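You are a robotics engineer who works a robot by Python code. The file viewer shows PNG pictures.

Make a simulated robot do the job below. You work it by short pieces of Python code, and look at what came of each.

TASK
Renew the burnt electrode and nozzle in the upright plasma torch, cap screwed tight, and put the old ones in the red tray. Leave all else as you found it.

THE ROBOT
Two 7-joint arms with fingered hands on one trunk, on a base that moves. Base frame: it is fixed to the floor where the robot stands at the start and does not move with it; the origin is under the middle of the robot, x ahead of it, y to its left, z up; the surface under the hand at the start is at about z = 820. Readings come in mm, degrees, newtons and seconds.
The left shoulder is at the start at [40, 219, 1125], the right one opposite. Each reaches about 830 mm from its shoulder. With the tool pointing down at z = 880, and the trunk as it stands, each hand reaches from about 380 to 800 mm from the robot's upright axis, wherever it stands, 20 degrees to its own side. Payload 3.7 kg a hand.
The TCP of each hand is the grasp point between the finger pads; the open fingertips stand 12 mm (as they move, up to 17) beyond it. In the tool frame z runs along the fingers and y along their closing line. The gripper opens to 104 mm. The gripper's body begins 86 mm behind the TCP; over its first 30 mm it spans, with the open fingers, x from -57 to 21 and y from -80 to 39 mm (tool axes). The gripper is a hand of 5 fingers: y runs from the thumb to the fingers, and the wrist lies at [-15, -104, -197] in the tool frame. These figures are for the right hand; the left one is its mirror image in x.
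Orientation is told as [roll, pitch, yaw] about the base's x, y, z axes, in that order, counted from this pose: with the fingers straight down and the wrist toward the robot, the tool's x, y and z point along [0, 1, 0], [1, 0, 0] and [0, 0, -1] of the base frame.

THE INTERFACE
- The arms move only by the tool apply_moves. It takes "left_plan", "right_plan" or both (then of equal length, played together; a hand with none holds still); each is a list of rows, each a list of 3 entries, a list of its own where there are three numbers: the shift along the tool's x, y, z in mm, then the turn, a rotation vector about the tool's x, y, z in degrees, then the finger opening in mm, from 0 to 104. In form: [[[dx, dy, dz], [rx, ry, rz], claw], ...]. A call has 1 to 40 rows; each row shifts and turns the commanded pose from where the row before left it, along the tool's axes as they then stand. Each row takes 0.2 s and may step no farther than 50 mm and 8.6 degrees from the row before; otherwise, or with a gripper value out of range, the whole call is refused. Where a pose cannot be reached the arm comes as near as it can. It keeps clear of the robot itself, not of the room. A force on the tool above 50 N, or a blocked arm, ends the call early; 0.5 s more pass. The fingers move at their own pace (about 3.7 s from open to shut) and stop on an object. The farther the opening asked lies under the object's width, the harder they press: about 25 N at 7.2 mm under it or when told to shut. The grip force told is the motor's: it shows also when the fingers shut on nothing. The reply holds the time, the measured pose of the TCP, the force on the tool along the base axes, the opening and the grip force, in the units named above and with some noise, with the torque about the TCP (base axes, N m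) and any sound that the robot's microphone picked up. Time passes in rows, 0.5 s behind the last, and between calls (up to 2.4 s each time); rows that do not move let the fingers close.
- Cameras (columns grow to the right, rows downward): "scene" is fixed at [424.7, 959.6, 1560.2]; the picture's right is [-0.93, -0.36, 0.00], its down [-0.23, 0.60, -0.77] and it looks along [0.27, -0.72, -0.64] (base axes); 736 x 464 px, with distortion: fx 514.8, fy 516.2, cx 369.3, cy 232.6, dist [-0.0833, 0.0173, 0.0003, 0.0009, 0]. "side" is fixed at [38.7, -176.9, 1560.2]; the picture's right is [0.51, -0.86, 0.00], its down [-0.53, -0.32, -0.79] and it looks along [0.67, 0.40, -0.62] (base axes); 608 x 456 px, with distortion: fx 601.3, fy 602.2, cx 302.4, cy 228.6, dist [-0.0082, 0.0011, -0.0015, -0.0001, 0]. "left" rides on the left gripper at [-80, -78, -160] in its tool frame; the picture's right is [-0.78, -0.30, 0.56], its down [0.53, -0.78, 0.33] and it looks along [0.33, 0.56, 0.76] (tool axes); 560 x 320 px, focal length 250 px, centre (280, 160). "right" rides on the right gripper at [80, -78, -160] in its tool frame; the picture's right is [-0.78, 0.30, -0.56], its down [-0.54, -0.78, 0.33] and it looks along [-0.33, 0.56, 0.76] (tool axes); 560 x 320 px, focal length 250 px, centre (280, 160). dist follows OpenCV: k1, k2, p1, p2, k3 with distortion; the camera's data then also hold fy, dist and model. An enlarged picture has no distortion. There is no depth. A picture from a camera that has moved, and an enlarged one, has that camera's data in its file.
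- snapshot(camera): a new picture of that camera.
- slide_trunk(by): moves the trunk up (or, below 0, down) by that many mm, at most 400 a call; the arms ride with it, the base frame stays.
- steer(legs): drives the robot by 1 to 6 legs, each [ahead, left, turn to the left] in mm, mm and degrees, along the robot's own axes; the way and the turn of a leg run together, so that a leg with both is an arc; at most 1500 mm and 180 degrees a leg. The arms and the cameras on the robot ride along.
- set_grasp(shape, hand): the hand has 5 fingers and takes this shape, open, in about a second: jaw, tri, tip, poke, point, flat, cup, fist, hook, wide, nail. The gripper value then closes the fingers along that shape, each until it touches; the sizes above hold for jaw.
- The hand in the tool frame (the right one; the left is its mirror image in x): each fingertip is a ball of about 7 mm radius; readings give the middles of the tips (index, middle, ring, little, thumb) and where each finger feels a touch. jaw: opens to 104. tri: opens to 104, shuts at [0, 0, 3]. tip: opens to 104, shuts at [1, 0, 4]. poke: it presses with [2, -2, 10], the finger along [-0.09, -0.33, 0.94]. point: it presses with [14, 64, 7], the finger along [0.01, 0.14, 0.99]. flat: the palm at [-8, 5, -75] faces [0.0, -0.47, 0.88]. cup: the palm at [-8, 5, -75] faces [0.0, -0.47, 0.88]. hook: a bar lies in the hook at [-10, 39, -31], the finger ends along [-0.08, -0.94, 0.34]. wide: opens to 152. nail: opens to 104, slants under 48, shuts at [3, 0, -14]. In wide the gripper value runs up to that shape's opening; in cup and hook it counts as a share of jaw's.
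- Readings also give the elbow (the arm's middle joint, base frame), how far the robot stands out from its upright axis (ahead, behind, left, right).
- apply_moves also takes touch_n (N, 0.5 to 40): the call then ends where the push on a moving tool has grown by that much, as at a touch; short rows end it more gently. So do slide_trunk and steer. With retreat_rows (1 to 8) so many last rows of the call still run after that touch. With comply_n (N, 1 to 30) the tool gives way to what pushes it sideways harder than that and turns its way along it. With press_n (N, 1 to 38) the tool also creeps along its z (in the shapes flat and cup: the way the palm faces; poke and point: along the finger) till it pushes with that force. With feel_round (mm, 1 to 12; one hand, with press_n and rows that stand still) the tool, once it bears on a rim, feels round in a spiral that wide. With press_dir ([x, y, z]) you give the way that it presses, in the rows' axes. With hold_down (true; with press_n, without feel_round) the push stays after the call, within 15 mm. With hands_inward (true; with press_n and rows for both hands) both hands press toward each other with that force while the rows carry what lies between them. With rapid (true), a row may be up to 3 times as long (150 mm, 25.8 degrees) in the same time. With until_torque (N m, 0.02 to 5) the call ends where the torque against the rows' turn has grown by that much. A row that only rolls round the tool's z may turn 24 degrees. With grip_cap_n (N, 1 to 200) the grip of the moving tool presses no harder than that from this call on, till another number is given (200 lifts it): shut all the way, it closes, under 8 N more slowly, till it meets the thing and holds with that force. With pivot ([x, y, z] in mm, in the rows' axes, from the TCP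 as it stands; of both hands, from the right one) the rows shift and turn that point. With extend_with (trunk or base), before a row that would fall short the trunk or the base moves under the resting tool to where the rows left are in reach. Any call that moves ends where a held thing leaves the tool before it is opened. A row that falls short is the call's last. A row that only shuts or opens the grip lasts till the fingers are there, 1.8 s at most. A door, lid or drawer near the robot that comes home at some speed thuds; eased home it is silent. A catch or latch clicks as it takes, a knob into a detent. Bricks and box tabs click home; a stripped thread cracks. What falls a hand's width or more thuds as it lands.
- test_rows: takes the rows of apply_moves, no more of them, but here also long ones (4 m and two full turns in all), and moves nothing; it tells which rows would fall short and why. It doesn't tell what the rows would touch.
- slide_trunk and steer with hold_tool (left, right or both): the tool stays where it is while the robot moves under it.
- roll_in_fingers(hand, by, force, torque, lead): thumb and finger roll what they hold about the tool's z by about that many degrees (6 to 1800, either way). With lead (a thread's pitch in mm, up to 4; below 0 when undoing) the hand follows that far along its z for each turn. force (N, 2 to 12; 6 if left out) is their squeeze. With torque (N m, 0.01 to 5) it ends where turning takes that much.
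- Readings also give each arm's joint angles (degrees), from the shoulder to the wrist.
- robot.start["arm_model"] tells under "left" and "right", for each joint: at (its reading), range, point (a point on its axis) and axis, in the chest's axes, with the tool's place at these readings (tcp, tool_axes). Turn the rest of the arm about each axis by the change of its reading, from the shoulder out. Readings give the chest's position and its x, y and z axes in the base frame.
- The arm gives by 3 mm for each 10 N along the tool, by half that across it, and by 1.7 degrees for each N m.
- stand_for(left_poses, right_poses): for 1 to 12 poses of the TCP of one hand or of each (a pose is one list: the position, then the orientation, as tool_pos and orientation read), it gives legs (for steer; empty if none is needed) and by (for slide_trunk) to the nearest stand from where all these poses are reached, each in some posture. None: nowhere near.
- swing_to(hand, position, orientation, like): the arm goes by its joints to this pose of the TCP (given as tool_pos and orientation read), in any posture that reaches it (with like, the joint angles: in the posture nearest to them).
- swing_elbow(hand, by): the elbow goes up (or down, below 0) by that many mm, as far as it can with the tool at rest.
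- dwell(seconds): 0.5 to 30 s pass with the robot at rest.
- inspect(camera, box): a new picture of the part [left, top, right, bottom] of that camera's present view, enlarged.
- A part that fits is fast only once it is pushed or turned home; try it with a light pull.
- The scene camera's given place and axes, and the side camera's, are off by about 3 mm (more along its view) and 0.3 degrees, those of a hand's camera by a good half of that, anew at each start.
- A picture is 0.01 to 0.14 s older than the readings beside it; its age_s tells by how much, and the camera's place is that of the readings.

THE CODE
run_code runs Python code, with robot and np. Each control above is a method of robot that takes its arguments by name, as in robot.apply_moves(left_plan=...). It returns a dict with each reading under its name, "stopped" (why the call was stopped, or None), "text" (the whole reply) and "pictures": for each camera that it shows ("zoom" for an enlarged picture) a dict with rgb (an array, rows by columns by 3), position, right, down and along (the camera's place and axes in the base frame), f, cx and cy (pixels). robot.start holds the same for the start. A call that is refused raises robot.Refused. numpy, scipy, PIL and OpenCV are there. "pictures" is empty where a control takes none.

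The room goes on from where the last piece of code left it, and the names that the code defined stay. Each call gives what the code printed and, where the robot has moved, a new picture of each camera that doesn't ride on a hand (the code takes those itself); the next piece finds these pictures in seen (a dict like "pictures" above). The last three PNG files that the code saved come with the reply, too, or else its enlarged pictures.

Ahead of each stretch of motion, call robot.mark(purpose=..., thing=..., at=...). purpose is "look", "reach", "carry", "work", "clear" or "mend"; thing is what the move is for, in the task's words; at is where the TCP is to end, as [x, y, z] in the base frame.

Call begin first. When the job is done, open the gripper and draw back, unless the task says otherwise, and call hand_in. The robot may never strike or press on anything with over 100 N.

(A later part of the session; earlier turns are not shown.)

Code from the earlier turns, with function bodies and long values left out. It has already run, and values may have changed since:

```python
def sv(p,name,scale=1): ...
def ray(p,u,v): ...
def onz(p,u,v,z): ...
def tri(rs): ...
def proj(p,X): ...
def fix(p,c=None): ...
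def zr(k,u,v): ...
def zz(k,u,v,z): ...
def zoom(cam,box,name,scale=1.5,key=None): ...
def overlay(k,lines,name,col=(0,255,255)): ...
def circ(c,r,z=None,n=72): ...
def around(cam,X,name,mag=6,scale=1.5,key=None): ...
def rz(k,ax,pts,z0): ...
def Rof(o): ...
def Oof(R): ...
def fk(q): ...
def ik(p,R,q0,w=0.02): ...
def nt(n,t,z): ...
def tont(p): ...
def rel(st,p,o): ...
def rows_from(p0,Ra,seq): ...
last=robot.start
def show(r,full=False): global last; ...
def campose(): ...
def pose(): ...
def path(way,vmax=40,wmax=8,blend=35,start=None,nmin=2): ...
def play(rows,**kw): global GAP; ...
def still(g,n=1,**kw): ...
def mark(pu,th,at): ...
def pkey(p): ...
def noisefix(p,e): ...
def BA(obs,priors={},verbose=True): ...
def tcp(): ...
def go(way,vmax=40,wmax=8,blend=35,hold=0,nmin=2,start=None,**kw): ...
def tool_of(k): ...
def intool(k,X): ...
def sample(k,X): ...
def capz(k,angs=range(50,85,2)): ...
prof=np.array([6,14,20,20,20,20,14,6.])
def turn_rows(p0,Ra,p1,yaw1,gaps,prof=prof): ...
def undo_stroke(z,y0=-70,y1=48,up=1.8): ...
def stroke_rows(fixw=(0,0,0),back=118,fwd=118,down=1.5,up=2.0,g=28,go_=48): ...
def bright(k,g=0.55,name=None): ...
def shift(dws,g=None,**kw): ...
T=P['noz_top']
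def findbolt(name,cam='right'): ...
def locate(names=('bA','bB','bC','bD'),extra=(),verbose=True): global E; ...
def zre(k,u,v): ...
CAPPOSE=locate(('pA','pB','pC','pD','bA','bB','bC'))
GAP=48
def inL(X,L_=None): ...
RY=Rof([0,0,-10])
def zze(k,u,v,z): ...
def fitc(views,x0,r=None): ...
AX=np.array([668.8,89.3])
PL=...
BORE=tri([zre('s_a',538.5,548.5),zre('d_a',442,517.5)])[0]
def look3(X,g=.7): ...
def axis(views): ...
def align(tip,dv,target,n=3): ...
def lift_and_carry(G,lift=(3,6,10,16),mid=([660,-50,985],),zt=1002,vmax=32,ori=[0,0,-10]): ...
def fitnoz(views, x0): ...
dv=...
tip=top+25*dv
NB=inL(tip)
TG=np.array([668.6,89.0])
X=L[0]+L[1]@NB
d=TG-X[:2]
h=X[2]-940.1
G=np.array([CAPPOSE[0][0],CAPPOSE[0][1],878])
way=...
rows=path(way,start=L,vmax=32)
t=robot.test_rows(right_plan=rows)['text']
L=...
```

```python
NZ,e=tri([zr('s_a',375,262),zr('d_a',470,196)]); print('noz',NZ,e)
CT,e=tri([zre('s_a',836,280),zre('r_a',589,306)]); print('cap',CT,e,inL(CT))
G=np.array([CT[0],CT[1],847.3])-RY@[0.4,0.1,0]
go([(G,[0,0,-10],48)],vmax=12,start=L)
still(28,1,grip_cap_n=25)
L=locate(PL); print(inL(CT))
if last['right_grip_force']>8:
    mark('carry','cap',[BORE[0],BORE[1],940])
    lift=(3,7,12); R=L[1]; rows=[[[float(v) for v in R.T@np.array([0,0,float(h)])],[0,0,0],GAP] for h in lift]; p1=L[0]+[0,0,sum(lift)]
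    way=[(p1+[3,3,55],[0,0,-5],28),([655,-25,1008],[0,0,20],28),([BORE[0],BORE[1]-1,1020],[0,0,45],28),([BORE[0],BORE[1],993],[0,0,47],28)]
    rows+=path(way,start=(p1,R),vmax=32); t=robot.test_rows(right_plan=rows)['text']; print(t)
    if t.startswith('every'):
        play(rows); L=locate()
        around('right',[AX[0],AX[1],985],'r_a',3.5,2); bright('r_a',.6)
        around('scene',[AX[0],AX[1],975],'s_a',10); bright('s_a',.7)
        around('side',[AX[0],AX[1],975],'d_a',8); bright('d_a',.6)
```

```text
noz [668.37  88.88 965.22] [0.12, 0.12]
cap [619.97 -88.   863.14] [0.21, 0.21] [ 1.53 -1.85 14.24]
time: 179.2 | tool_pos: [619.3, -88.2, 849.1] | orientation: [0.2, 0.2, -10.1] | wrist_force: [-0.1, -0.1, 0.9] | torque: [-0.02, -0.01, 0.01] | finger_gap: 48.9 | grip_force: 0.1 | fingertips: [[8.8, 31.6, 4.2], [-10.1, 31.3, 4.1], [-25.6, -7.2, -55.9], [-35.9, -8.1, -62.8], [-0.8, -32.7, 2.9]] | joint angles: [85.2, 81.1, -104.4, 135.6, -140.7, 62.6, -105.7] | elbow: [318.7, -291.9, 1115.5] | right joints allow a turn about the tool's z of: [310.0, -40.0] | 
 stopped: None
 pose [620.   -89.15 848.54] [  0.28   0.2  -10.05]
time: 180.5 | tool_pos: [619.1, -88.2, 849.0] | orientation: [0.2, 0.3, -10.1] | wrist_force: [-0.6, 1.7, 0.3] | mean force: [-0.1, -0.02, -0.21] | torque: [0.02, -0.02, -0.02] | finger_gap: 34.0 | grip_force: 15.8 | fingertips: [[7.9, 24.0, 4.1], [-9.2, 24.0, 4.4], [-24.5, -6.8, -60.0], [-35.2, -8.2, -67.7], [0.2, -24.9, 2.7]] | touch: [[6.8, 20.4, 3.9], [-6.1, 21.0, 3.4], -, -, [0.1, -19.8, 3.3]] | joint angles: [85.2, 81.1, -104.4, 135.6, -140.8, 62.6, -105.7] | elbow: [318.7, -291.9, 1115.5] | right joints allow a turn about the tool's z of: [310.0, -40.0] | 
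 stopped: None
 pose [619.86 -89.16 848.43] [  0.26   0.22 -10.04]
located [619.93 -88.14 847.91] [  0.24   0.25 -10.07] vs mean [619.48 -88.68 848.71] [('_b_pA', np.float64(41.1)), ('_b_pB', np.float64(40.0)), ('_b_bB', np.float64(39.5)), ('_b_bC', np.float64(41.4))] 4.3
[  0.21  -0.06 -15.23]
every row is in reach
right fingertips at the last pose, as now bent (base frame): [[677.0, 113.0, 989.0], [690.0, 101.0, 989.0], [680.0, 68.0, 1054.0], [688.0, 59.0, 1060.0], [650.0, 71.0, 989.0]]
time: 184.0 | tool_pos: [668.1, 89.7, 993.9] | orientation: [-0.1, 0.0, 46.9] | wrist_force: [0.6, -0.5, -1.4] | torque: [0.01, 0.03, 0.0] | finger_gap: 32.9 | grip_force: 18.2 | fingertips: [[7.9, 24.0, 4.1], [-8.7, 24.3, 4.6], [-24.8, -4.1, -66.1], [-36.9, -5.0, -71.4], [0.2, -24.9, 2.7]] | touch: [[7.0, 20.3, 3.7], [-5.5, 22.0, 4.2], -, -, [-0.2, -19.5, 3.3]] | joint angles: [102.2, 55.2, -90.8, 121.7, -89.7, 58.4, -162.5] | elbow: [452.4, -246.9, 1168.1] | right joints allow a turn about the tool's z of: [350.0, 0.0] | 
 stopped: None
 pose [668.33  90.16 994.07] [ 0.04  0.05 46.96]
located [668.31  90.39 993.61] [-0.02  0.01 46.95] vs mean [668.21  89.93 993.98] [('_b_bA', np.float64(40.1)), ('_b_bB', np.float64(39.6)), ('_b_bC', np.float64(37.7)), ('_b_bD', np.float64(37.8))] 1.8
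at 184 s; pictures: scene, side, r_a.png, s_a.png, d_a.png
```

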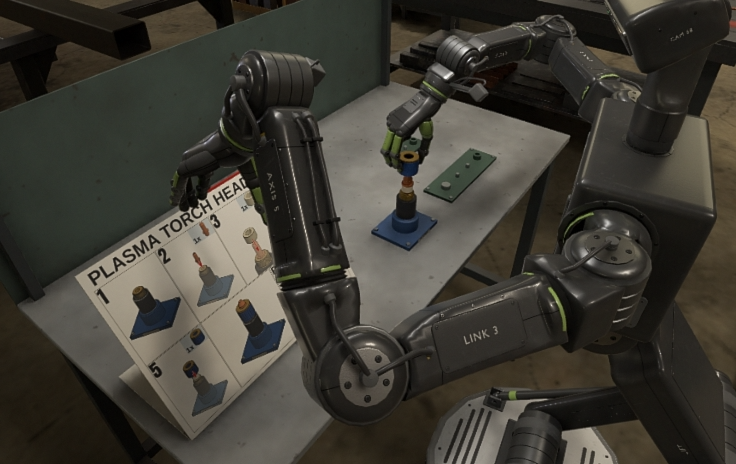

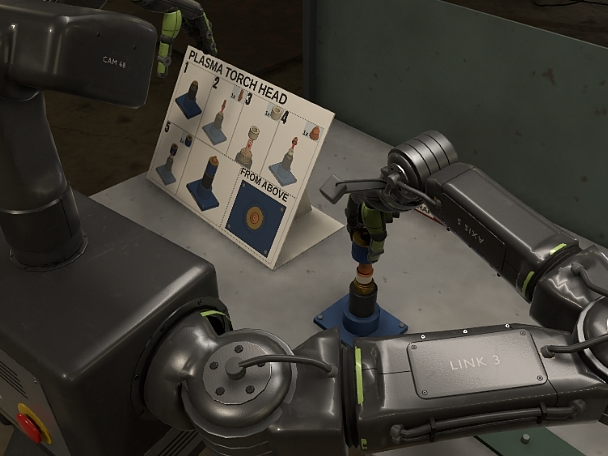

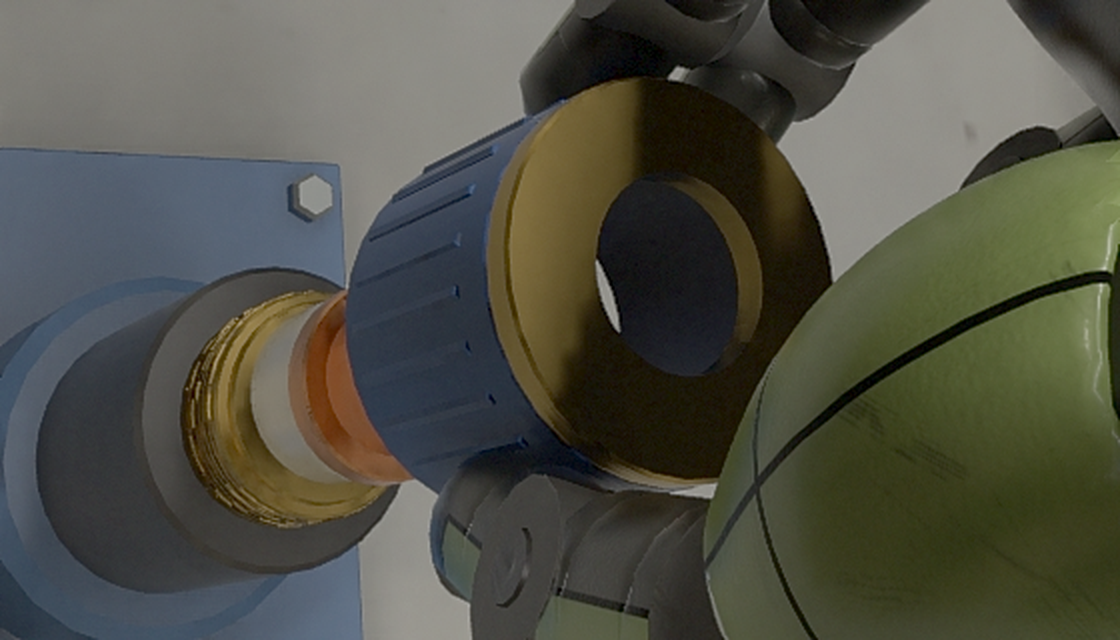

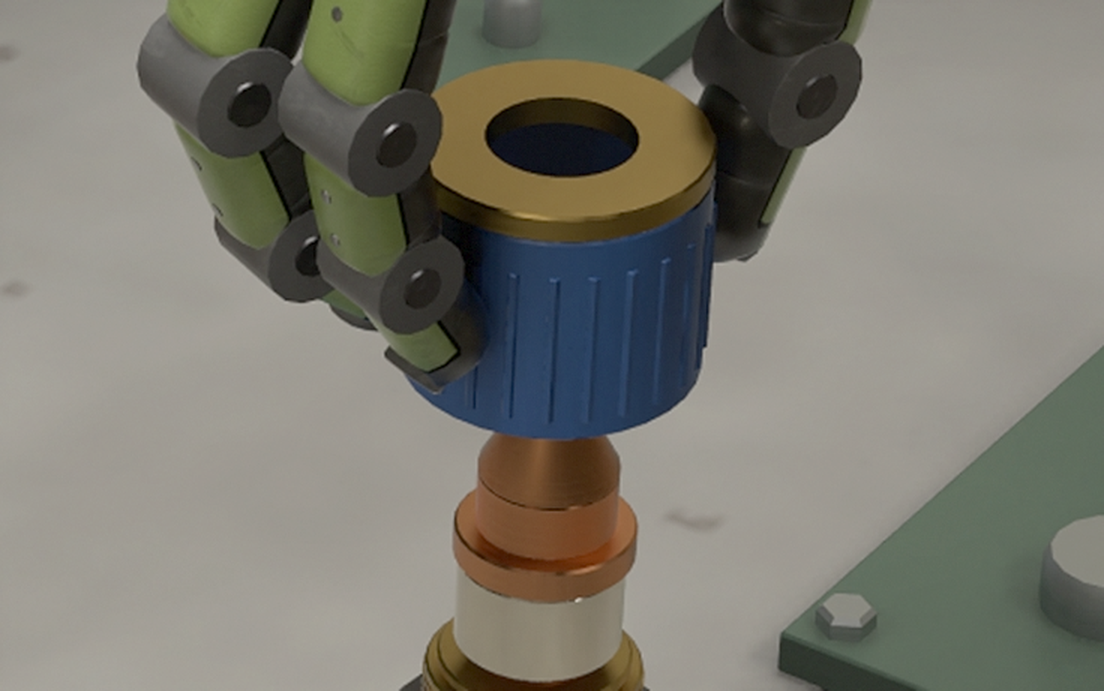

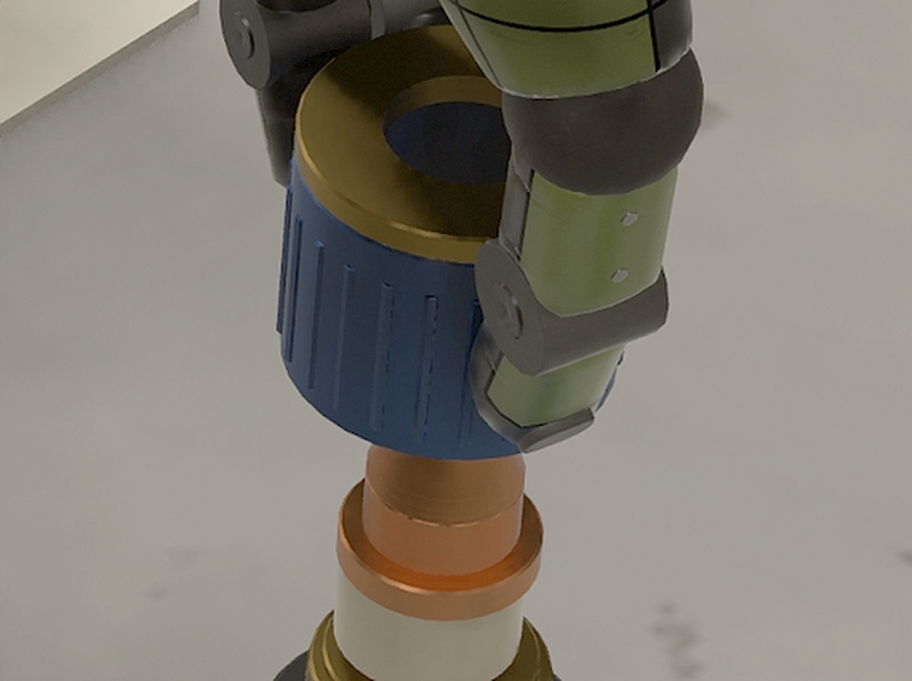

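```python
top,dv,e=fitnoz([('s_a',(562,137.5),[(21,35,[(412,385),(470,425),(550,439),(630,430),(680,405),(702,365)])]),
 ('d_a',None,[(10.5,0,[(384,125),(455,75),(463,184),(410,168),(405,90)]),(21,35,[(282,362),(310,410),(370,443),(440,459),(500,457),(612,393)])])],L[0]+[0,0,15])
tip=top+35*dv; print(top,np.degrees(dv[:2]),e,tip,inL(top),inL(tip)); print(tri([zre('s_a',562,137.5),zre('r_a',679,274)]))
CB=inL(tip); CTt=inL(top)
if np.degrees(np.linalg.norm(dv[:2]))<1.5:
    d=BORE[:2]-(top[:2]+tip[:2])/2; h=tip[2]-948; print(d,h)
    shift([[d[0]*.4,d[1]*.3,-h*.15],[d[0]*.4,d[1]*.4,-h*.25],[0,0,-h*.28],[0,0,-h*.2],[0,0,-h*.12]])
    L=locate(); print(L[0]+L[1]@CB,L[0]+L[1]@CTt)
    around('scene',[AX[0],AX[1],960],'s_a',10); bright('s_a',.7)
    around('side',[AX[0],AX[1],960],'d_a',8); bright('d_a',.6)
```

```text
[ 668.83   89.9  1008.63] [-0.41  0.33] 0.5301577808892652 [668.58  90.1  973.63] [ -0.72  -0.   -15.02] [-0.39 -0.02 19.98]
(array([ 668.62,   90.15, 1008.67]), [0.36, 0.36])
[ 0.18 -1.18] 25.626695286872746
time: 186.0 | tool_pos: [668.6, 88.9, 967.5] | orientation: [0.0, 0.0, 46.9] | wrist_force: [0.7, -0.7, -0.3] | torque: [0.0, -0.01, 0.02] | finger_gap: 32.9 | grip_force: 17.8 | fingertips: [[7.9, 24.0, 4.1], [-8.7, 23.8, 4.1], [-24.8, -4.1, -66.1], [-36.9, -5.0, -71.4], [0.2, -24.9, 2.7]] | touch: [[6.9, 20.0, 3.7], [-6.8, 19.6, 4.4], -, -, [0.0, -19.9, 3.1]] | joint angles: [98.8, 55.8, -92.4, 122.6, -94.0, 55.8, -161.9] | elbow: [448.1, -244.5, 1156.4] | right joints allow a turn about the tool's z of: [350.0, 0.0] | 
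 stopped: None
 pose [668.78  89.91 966.51] [ 0.14 -0.08 46.91]
located [669.28  89.21 966.92] [ 0.05 -0.05 46.91] vs mean [668.69  89.41 967.01] [('_b_bA', np.float64(39.7)), ('_b_bB', np.float64(39.6)), ('_b_bC', np.float64(36.9)), ('_b_bD', np.float64(39.8))] 1.5
[669.55  88.96 946.93] [669.81  88.7  981.93]
at 186 s; pictures: scene, side, s_a.png, d_a.png
```

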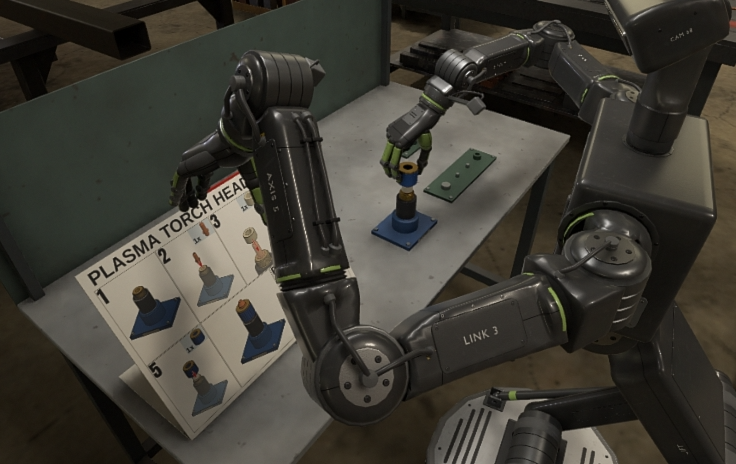

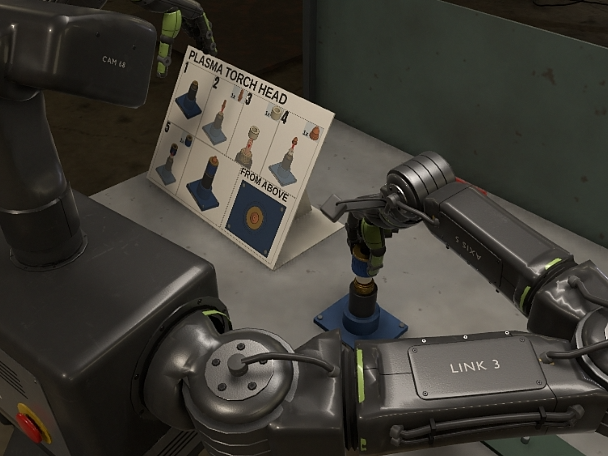

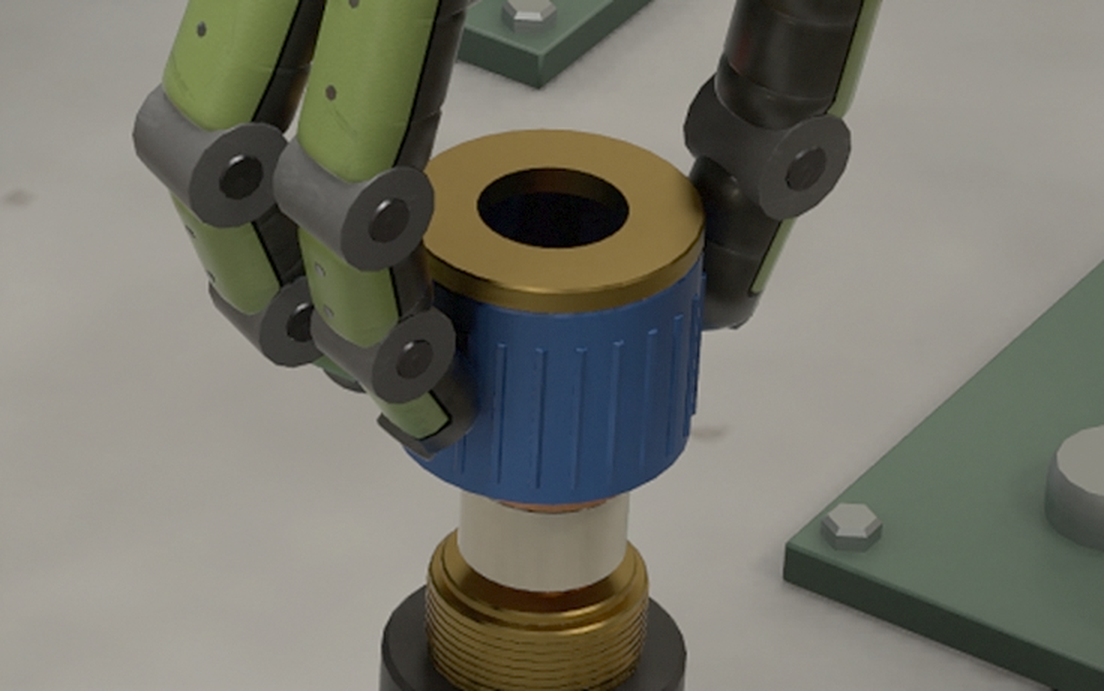

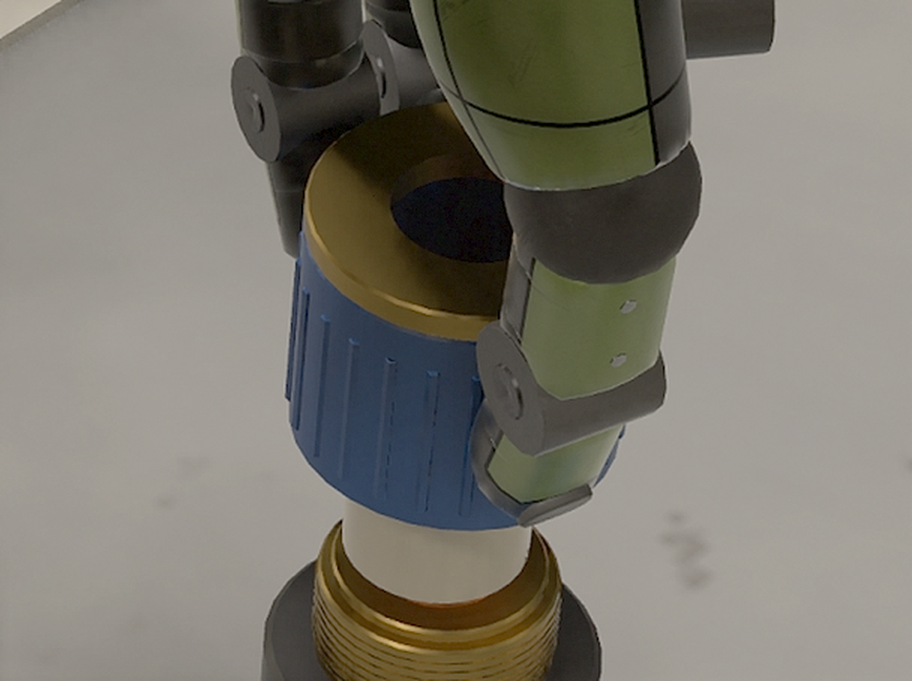

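```python
shift([[-0.6,0,-2],[0,0,-3.5],[0,0,-4.5],[0,0,-4.5],[0,0,-4],[0,0,-3],[0,0,-2],[0,0,-2],[0,0,-1.5],[0,0,-1.2],[0,0,-1],[0,0,-0.8]],touch_n=4)
L=locate(); print(L[0]+L[1]@CB,L[0]+L[1]@CTt)
around('scene',[T[0],T[1],935],'s_b',8); print(capz('s_torch',range(95,130,2)),capz('s_b',range(95,130,2)))
around('right',[AX[0],AX[1],945],'r_a',3.5,2); bright('r_a',.6)
```

```text
time: 188.6 | tool_pos: [666.7, 89.0, 941.8] | orientation: [-0.1, -0.1, 46.9] | wrist_force: [-1.0, 0.1, 0.8] | torque: [0.05, -0.06, -0.02] | finger_gap: 33.0 | grip_force: 18.4 | fingertips: [[7.9, 24.0, 4.1], [-8.7, 23.8, 4.1], [-24.8, -4.1, -66.1], [-36.9, -5.0, -71.4], [0.2, -24.9, 2.7]] | touch: [[7.1, 20.4, 3.9], [-7.6, 19.8, 3.8], -, -, [0.0, -20.6, 3.9]] | joint angles: [95.7, 56.1, -93.8, 123.3, -98.2, 53.4, -161.0] | elbow: [451.1, -245.5, 1145.6] | right joints allow a turn about the tool's z of: [350.0, 0.0] | stopped in row 10 (right hand): the force on the tool changed by as much as was asked; the commanded pose now lies on the row's line, as far along as the tool got | 
 stopped: stopped in row 10 (right hand): the force on the tool changed by as much as was asked; the commanded pose now lies on the row's line, as far along as the tool got
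 pose [667.05  88.15 942.05] [ 0.07 -0.04 46.88]
located [667.4   88.73 941.4 ] [-0.01 -0.08 46.89] vs mean [666.87  88.58 941.93] [('_b_bA', np.float64(39.9)), ('_b_bB', np.float64(40.0)), ('_b_bC', np.float64(40.1)), ('_b_bD', np.float64(40.5))] 2.4
[667.7   88.47 921.42] [667.92  88.22 956.42]
914.7 921.85
at 189 s; pictures: scene, side, s_b.png, r_a.png
```

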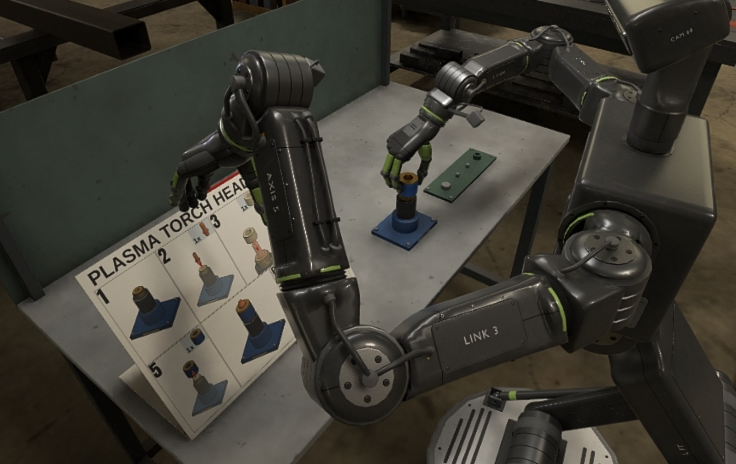

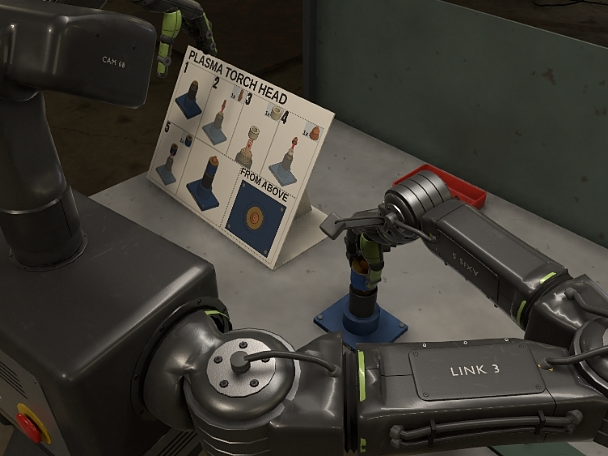

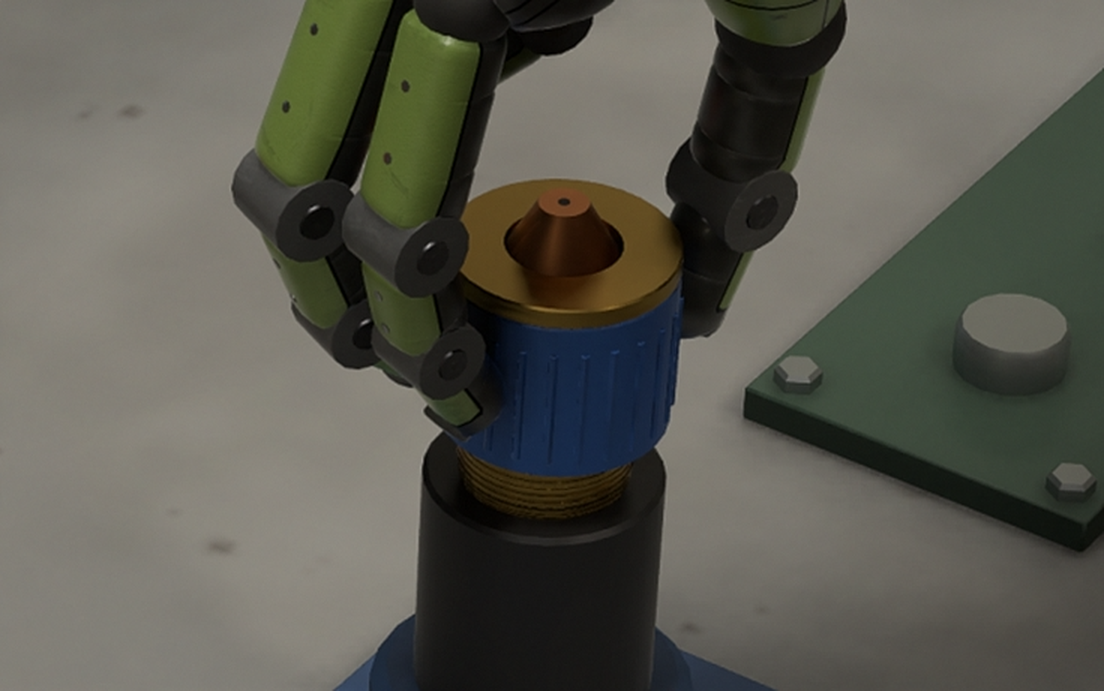

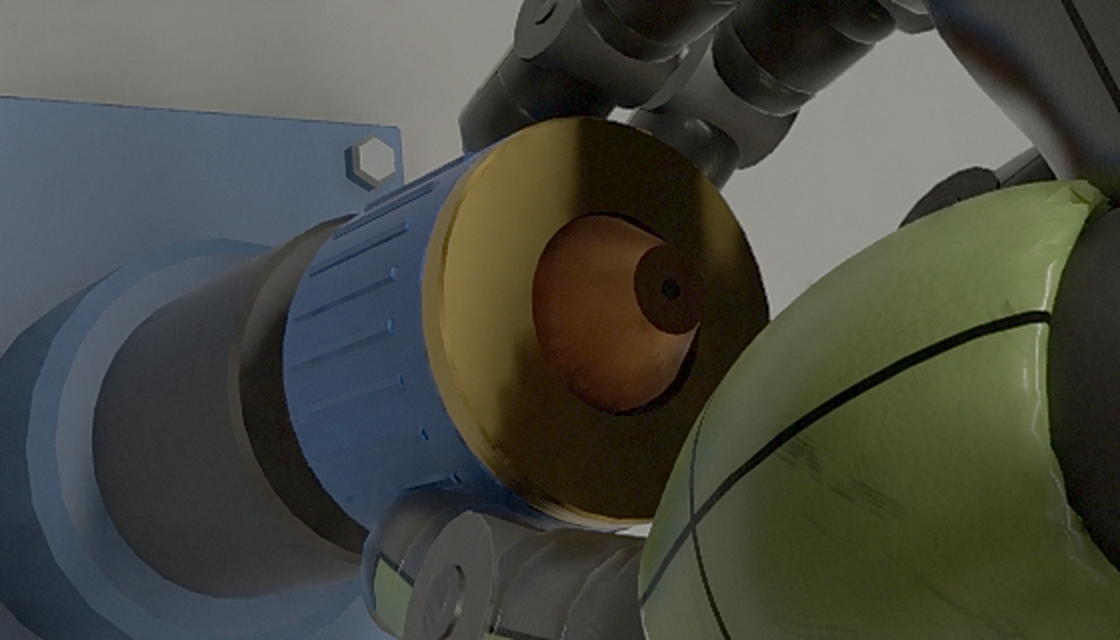

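```python
shift([[0.8,0.25,0.1],[0,0,0]])
L=locate(); X=L[0]+L[1]@CB; print(X); d=np.clip(BORE[:2]-X[:2],-.5,.5)*.7
shift([[d[0],d[1],-0.5],[0,0,-0.8],[0,0,-0.8],[0,0,-0.8],[0,0,-0.7],[0,0,-0.6]],touch_n=4)
L=locate(); print(L[0]+L[1]@CB,L[0]+L[1]@CTt)
around('scene',[T[0],T[1],935],'s_b',8); print(capz('s_b',range(95,130,2)))
around('right',[AX[0],AX[1],945],'r_a',3.5,2); bright('r_a',.6)
```

```text
time: 189.4 | tool_pos: [670.1, 89.8, 941.6] | orientation: [0.0, 0.0, 46.9] | wrist_force: [0.0, 1.3, -0.4] | torque: [-0.01, 0.01, 0.0] | finger_gap: 32.8 | grip_force: 15.7 | fingertips: [[7.6, 23.3, 3.9], [-8.3, 24.1, 3.9], [-24.8, -4.1, -66.1], [-36.9, -5.0, -71.4], [0.2, -24.9, 2.7]] | touch: [[5.4, 19.6, 4.0], [-5.1, 21.0, 3.8], -, -, [-0.8, -20.0, 2.7]] | joint angles: [95.6, 55.9, -93.8, 123.1, -98.1, 53.4, -161.1] | elbow: [450.0, -247.8, 1144.9] | right joints allow a turn about the tool's z of: [350.0, 0.0] | 
 stopped: None
 pose [667.94  90.29 940.84] [ 0.18  0.   47.04]
located [668.59  89.12 940.9 ] [ 0.09  0.02 46.95] vs mean [669.02  90.05 941.22] [('_b_bA', np.float64(39.6)), ('_b_bB', np.float64(39.6)), ('_b_bC', np.float64(37.3)), ('_b_bD', np.float64(40.2))] 3.2
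[668.84  88.85 920.92]
time: 190.8 | tool_pos: [666.8, 89.3, 939.1] | orientation: [-0.1, -0.1, 46.9] | wrist_force: [-0.1, -0.5, 2.4] | torque: [-0.05, -0.03, 0.01] | finger_gap: 33.0 | grip_force: 18.0 | fingertips: [[9.2, 23.9, 4.5], [-9.3, 24.0, 4.5], [-24.8, -4.1, -66.1], [-36.9, -5.0, -71.4], [-0.4, -24.9, 3.1]] | touch: [[5.4, 19.6, 4.5], [-5.5, 19.6, 3.3], -, -, [-1.3, -19.8, 3.0]] | joint angles: [95.3, 55.9, -93.9, 123.2, -98.7, 53.2, -160.9] | elbow: [448.9, -248.2, 1143.1] | right joints allow a turn about the tool's z of: [350.0, 0.0] | 
 stopped: None
 pose [666.94  88.86 939.99] [ 0.07 -0.14 46.88]
located [667.92  89.37 939.03] [-0.02 -0.14 46.9 ] vs mean [666.87  89.08 939.55] [('_b_bA', np.float64(40.2)), ('_b_bB', np.float64(40.1)), ('_b_bC', np.float64(39.5)), ('_b_bD', np.float64(40.5))] 4.5
[668.23  89.12 919.05] [668.42  88.85 954.05]
919.3
at 191 s; pictures: scene, side, s_b.png, r_a.png
```

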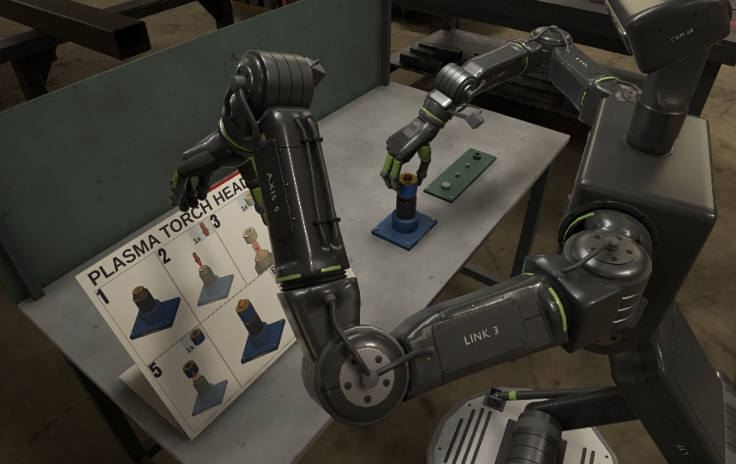

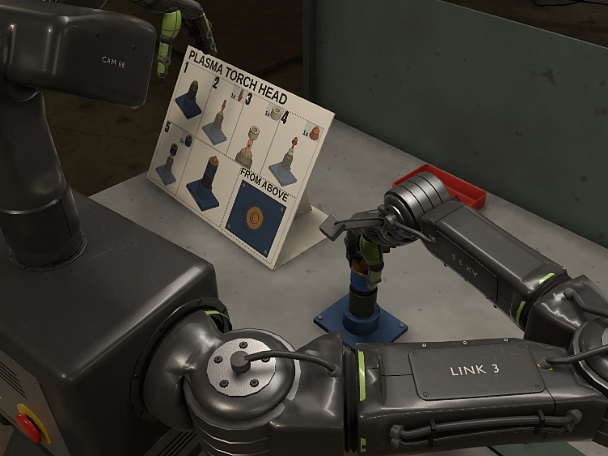

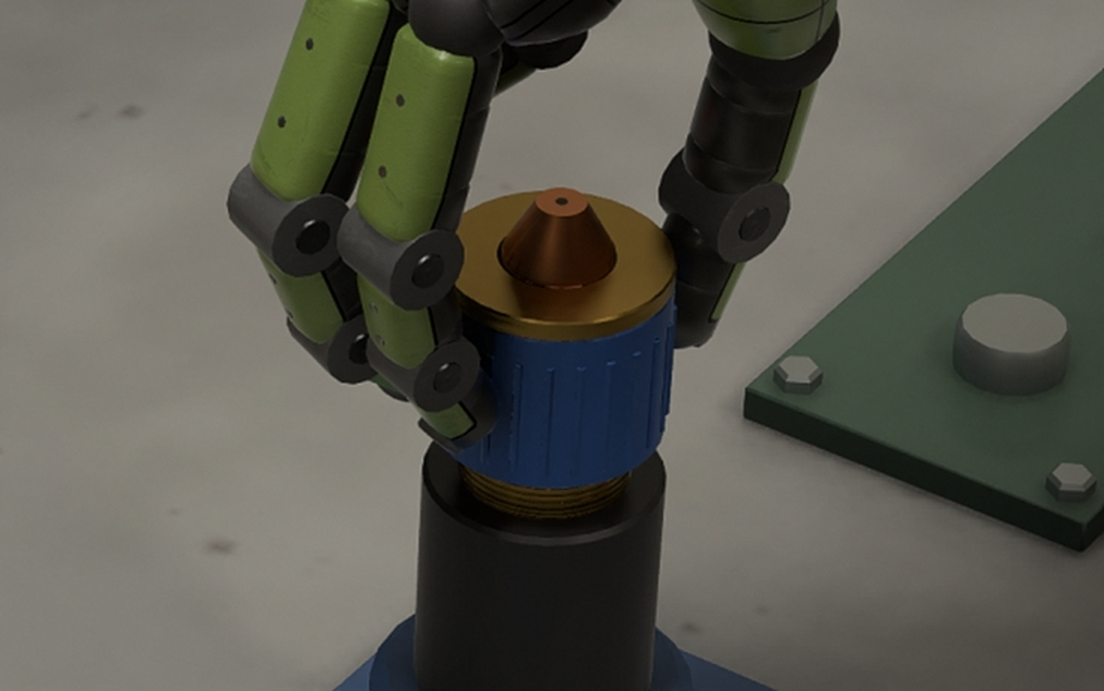

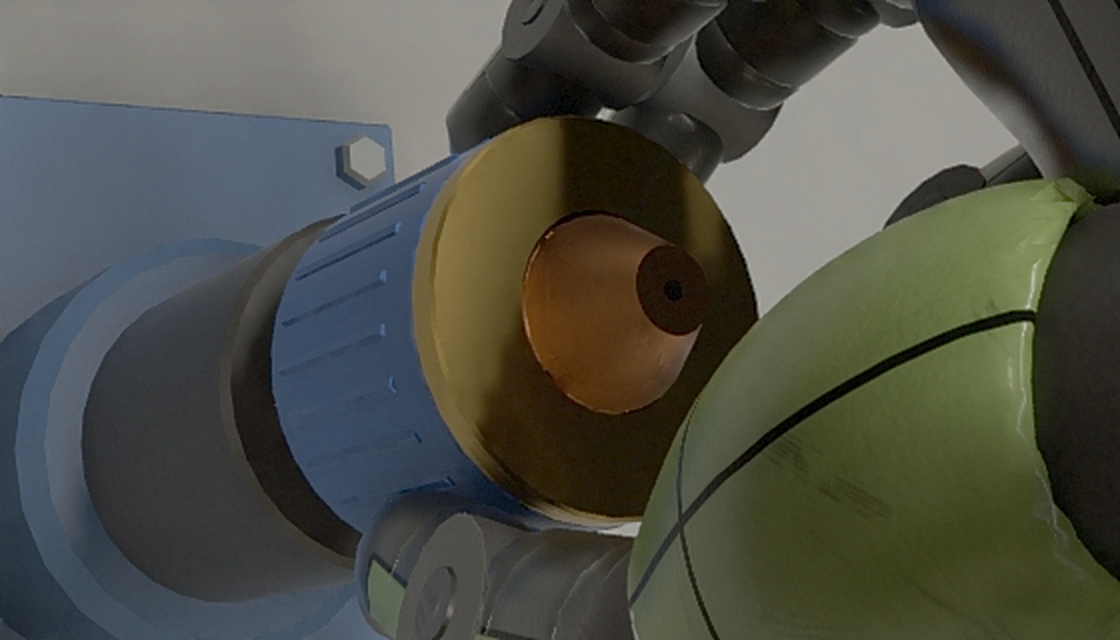

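```python
PIV=[0.3,-0.1,0]
pr=np.array([4,9,14,16,16,16,16,12,8,4.]); 
rows=[[[0,0,float(0.9*a/pr.sum())],[0,0,float(a)],28] for a in pr]+[[[0,0,0],[0,0,0],28]]*2
t=robot.test_rows(right_plan=rows)['text']; print(t)
if t.startswith('every'):
    mark('work','cap',[BORE[0],BORE[1],938.5])
    play(rows,pivot=PIV,until_torque=0.3)
    around('scene',[T[0],T[1],935],'s_b',8); print(capz('s_torch'),capz('s_b'))
    L=locate()
    around('right',[AX[0],AX[1],945],'r_a',3.5,2); bright('r_a',.6)
```

```text
every row is in reach
right fingertips at the last pose, as now bent (base frame): [[685.0, 70.0, 933.0], [669.0, 63.0, 933.0], [643.0, 83.0, 1003.0], [631.0, 81.0, 1008.0], [658.0, 112.0, 934.0]]
time: 193.4 | tool_pos: [668.0, 90.7, 939.0] | orientation: [0.2, -0.3, -68.1] | wrist_force: [2.1, 1.6, 2.5] | mean force: [1.98, 1.6, 2.71] | torque: [0.0, 0.01, 0.04] | finger_gap: 33.5 | grip_force: 19.6 | fingertips: [[8.6, 23.3, 4.0], [-9.3, 24.0, 4.5], [-24.8, -4.1, -66.1], [-36.9, -5.0, -71.4], [0.4, -24.8, 3.0]] | touch: [[6.5, 19.1, 4.1], [-6.3, 20.7, 3.1], -, -, [0.0, -20.0, 2.9]] | joint angles: [107.7, 20.6, -106.9, 113.6, -96.2, 107.2, -28.2] | elbow: [557.7, -96.1, 1212.1] | right joints allow a turn about the tool's z of: [230.0, -120.0] | 
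 stopped: None
 pose [668.15  88.86 937.97] [  0.16  -0.43 -68.02]
914.55 918.75
located [669.06  89.41 938.07] [  0.2   -0.38 -68.06] vs mean [668.07  89.78 938.48] [('_b_bA', np.float64(39.5)), ('_b_bC', np.float64(37.1)), ('_b_bD', np.float64(39.2))] 3.1
at 193 s; pictures: scene, side, s_b.png, r_a.png
```

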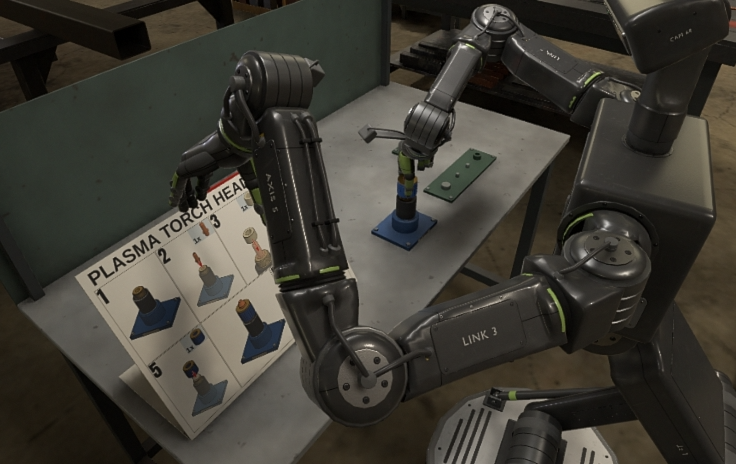

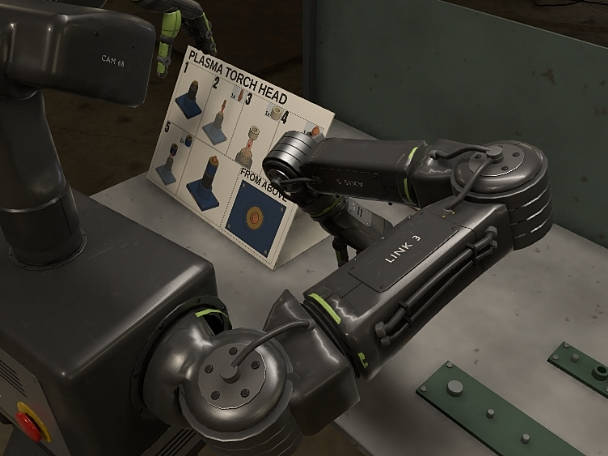

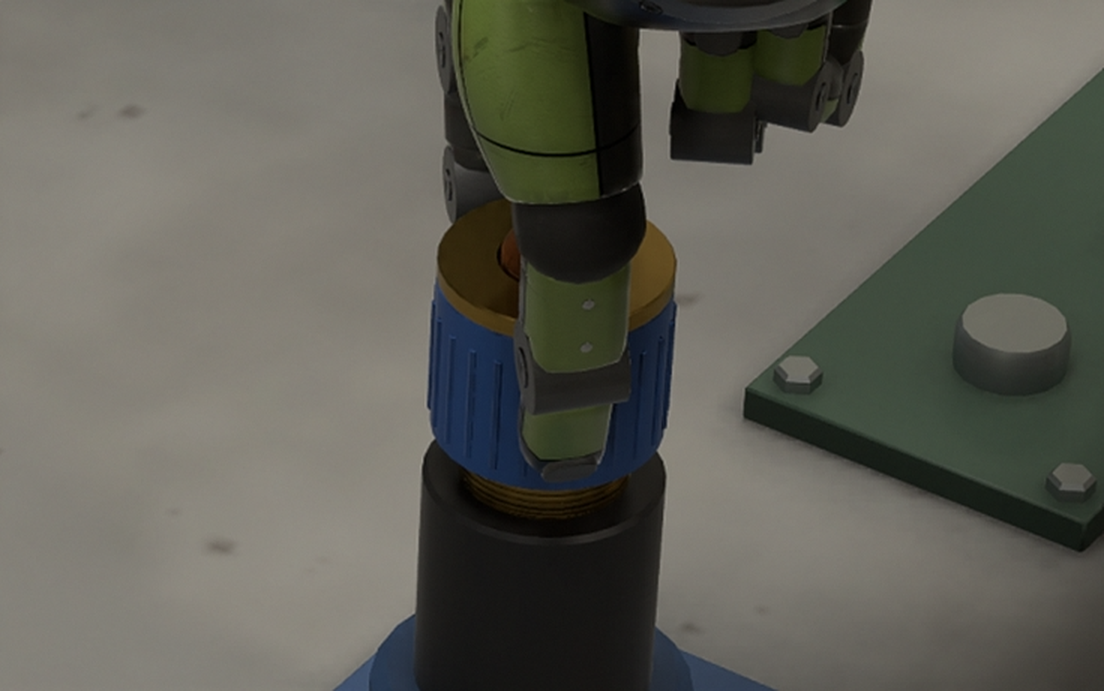

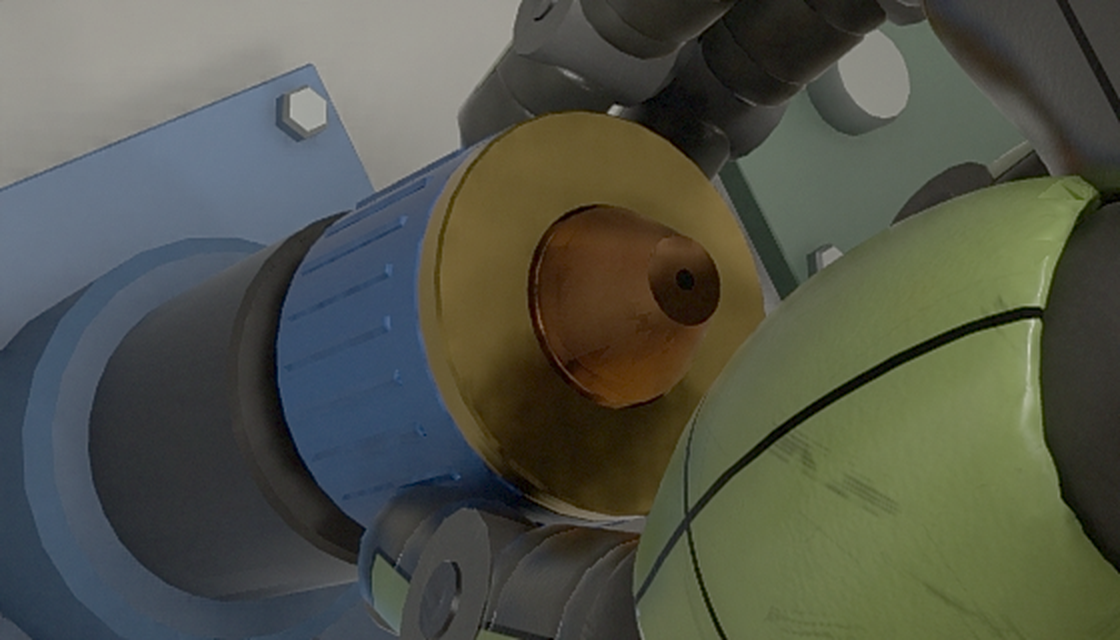

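```python
def screw_rows(fixw=(0,0,0),ang=116,up=0.5,down=1.0,g=28,go_=48):
    R=tcp()[1]; d=R.T@np.array(fixw,float); pr=prof/prof.sum()
    a=[[[0,0,0],[0,0,0],go_]]
    for i,k in enumerate(pr): a.append([[float(d[0]) if i==0 else 0,float(d[1]) if i==0 else 0,float(-up*k)],[0,0,float(-ang*k)],go_])
    a.append([[0,0,0],[0,0,0],g])
    b=[[[0,0,float(down*k)],[0,0,float(ang*k)],g] for k in pr]
    return a,b+[[[0,0,0],[0,0,0],g]]*2
ns=1; zprev=918.75
for i in range(6):
    f=np.array(last['right_mean force']); mark('work','cap',[BORE[0],BORE[1],last['right_tool_pos'][2]-.5])
    a,b=screw_rows((f[0]*.15,f[1]*.15,0))
    play(a+b,pivot=PIV); ns+=1
    around('scene',[T[0],T[1],935],'s_b',8); z=capz('s_b'); print('>>>',ns,z)
    f=np.array(last['right_mean force'])
    if not(0.25<zprev-z<0.8) or abs(last['right_torque'][2])>0.15 or np.linalg.norm(f)>8 or last['stopped']: break
    zprev=z
```

```text
time: 199.7 | tool_pos: [669.1, 88.6, 937.4] | orientation: [0.2, -0.4, -68.0] | wrist_force: [-0.2, 0.0, 2.5] | mean force: [-0.77, -0.77, 2.52] | torque: [0.0, 0.05, 0.03] | finger_gap: 33.3 | grip_force: 18.4 | fingertips: [[8.6, 23.3, 4.0], [-9.6, 23.1, 4.1], [-24.8, -4.1, -66.1], [-36.9, -5.0, -71.4], [0.4, -24.8, 3.0]] | touch: [[5.4, 19.7, 4.0], [-7.0, 19.2, 4.6], -, -, [-0.4, -21.1, 2.7]] | joint angles: [114.7, 18.0, -114.8, 113.5, -91.8, 99.2, -27.7] | elbow: [552.6, -84.2, 1249.9] | right joints allow a turn about the tool's z of: [230.0, -120.0] | 
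 stopped: None
 pose [668.46  88.4  937.59] [  0.24  -0.38 -67.94]
>>> 2 918.25
time: 205.7 | tool_pos: [667.0, 89.2, 938.1] | orientation: [0.1, -0.2, -67.9] | wrist_force: [-0.6, -1.0, 1.6] | mean force: [-1.22, 0.15, 1.28] | torque: [0.0, 0.0, 0.03] | finger_gap: 33.3 | grip_force: 18.1 | fingertips: [[8.8, 23.8, 3.8], [-8.5, 22.7, 3.4], [-25.9, -5.2, -65.8], [-37.9, -4.6, -71.2], [-1.3, -24.7, 3.0]] | touch: [[7.6, 19.4, 4.5], [-6.2, 18.9, 2.9], -, -, [-0.7, -19.8, 2.5]] | joint angles: [113.5, 18.6, -113.5, 113.6, -92.6, 100.5, -28.0] | elbow: [554.2, -89.4, 1241.9] | right joints allow a turn about the tool's z of: [230.0, -120.0] | 
 stopped: None
 pose [668.33  89.22 936.57] [  0.1   -0.3  -67.87]
>>> 3 917.75
time: 212.0 | tool_pos: [666.5, 89.1, 937.8] | orientation: [0.3, -0.4, -68.0] | wrist_force: [-1.7, -0.9, 2.9] | mean force: [-1.64, -0.88, 1.7] | torque: [0.04, 0.01, 0.04] | finger_gap: 33.2 | grip_force: 20.0 | fingertips: [[8.8, 23.8, 3.8], [-8.5, 22.7, 3.4], [-25.1, -3.9, -65.1], [-36.8, -5.6, -70.4], [0.3, -24.9, 2.7]] | touch: [[7.9, 19.2, 4.7], [-7.9, 18.8, 2.5], -, -, [0.6, -20.4, 3.5]] | joint angles: [112.8, 18.8, -112.9, 113.7, -93.2, 101.3, -27.5] | elbow: [559.6, -90.0, 1236.2] | right joints allow a turn about the tool's z of: [230.0, -120.0] | 
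 stopped: None
 pose [667.86  88.41 937.04] [  0.47  -0.5  -67.89]
>>> 4 917.2
time: 217.8 | tool_pos: [667.0, 89.3, 934.9] | orientation: [0.2, -0.3, -67.9] | wrist_force: [0.4, 2.4, 1.4] | mean force: [-0.26, 1.7, 0.74] | torque: [0.03, 0.01, 0.04] | finger_gap: 34.0 | grip_force: 21.6 | fingertips: [[8.8, 23.8, 3.8], [-8.8, 24.1, 2.5], [-25.1, -3.9, -65.1], [-36.8, -5.3, -70.5], [0.3, -24.9, 2.7]] | touch: [[7.1, 20.3, 4.5], [-8.2, 19.0, 3.0], -, -, [1.0, -21.1, 3.1]] | joint angles: [113.4, 18.5, -113.8, 113.8, -92.7, 100.3, -27.4] | elbow: [556.5, -88.1, 1239.0] | right joints allow a turn about the tool's z of: [230.0, -120.0] | 
 stopped: None
 pose [667.    88.15 935.15] [  0.25  -0.29 -67.93]
>>> 5 916.75
time: 223.7 | tool_pos: [667.5, 90.0, 935.1] | orientation: [0.4, -0.3, -67.9] | wrist_force: [2.1, 0.0, 2.1] | mean force: [0.73, 0.12, 2.22] | torque: [-0.05, -0.04, 0.03] | finger_gap: 32.9 | grip_force: 16.2 | fingertips: [[8.8, 23.8, 3.8], [-9.5, 23.2, 4.0], [-25.1, -3.9, -65.1], [-36.7, -6.1, -70.1], [0.3, -24.9, 2.7]] | touch: [[6.7, 19.2, 4.3], [-8.5, 20.6, 4.7], -, -, [-0.9, -20.3, 3.4]] | joint angles: [113.1, 18.6, -113.3, 113.8, -93.0, 100.6, -27.4] | elbow: [555.5, -88.4, 1240.0] | right joints allow a turn about the tool's z of: [230.0, -120.0] | 
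 stopped: None
 pose [669.26  89.96 936.18] [  0.55  -0.4  -67.9 ]
>>> 6 916.2
time: 229.5 | tool_pos: [667.3, 88.1, 934.7] | orientation: [0.3, -0.1, -67.9] | wrist_force: [0.7, -1.8, 3.0] | mean force: [0.25, -2.6, 1.26] | torque: [-0.04, 0.0, 0.0] | finger_gap: 32.8 | grip_force: 17.7 | fingertips: [[8.9, 22.5, 3.6], [-8.7, 22.7, 3.8], [-25.0, -4.7, -64.8], [-37.0, -4.9, -70.3], [0.3, -24.9, 2.7]] | touch: [[6.7, 19.2, 4.3], [-6.8, 20.4, 3.6], -, -, [-0.4, -20.1, 3.3]] | joint angles: [112.1, 19.0, -112.3, 113.7, -93.6, 101.6, -27.5] | elbow: [555.4, -91.6, 1231.5] | right joints allow a turn about the tool's z of: [230.0, -120.0] | 
 stopped: None
 pose [666.78  89.88 935.75] [  0.33  -0.23 -67.92]
>>> 7 915.7
at 230 s; pictures: scene, side, s_b.png
```

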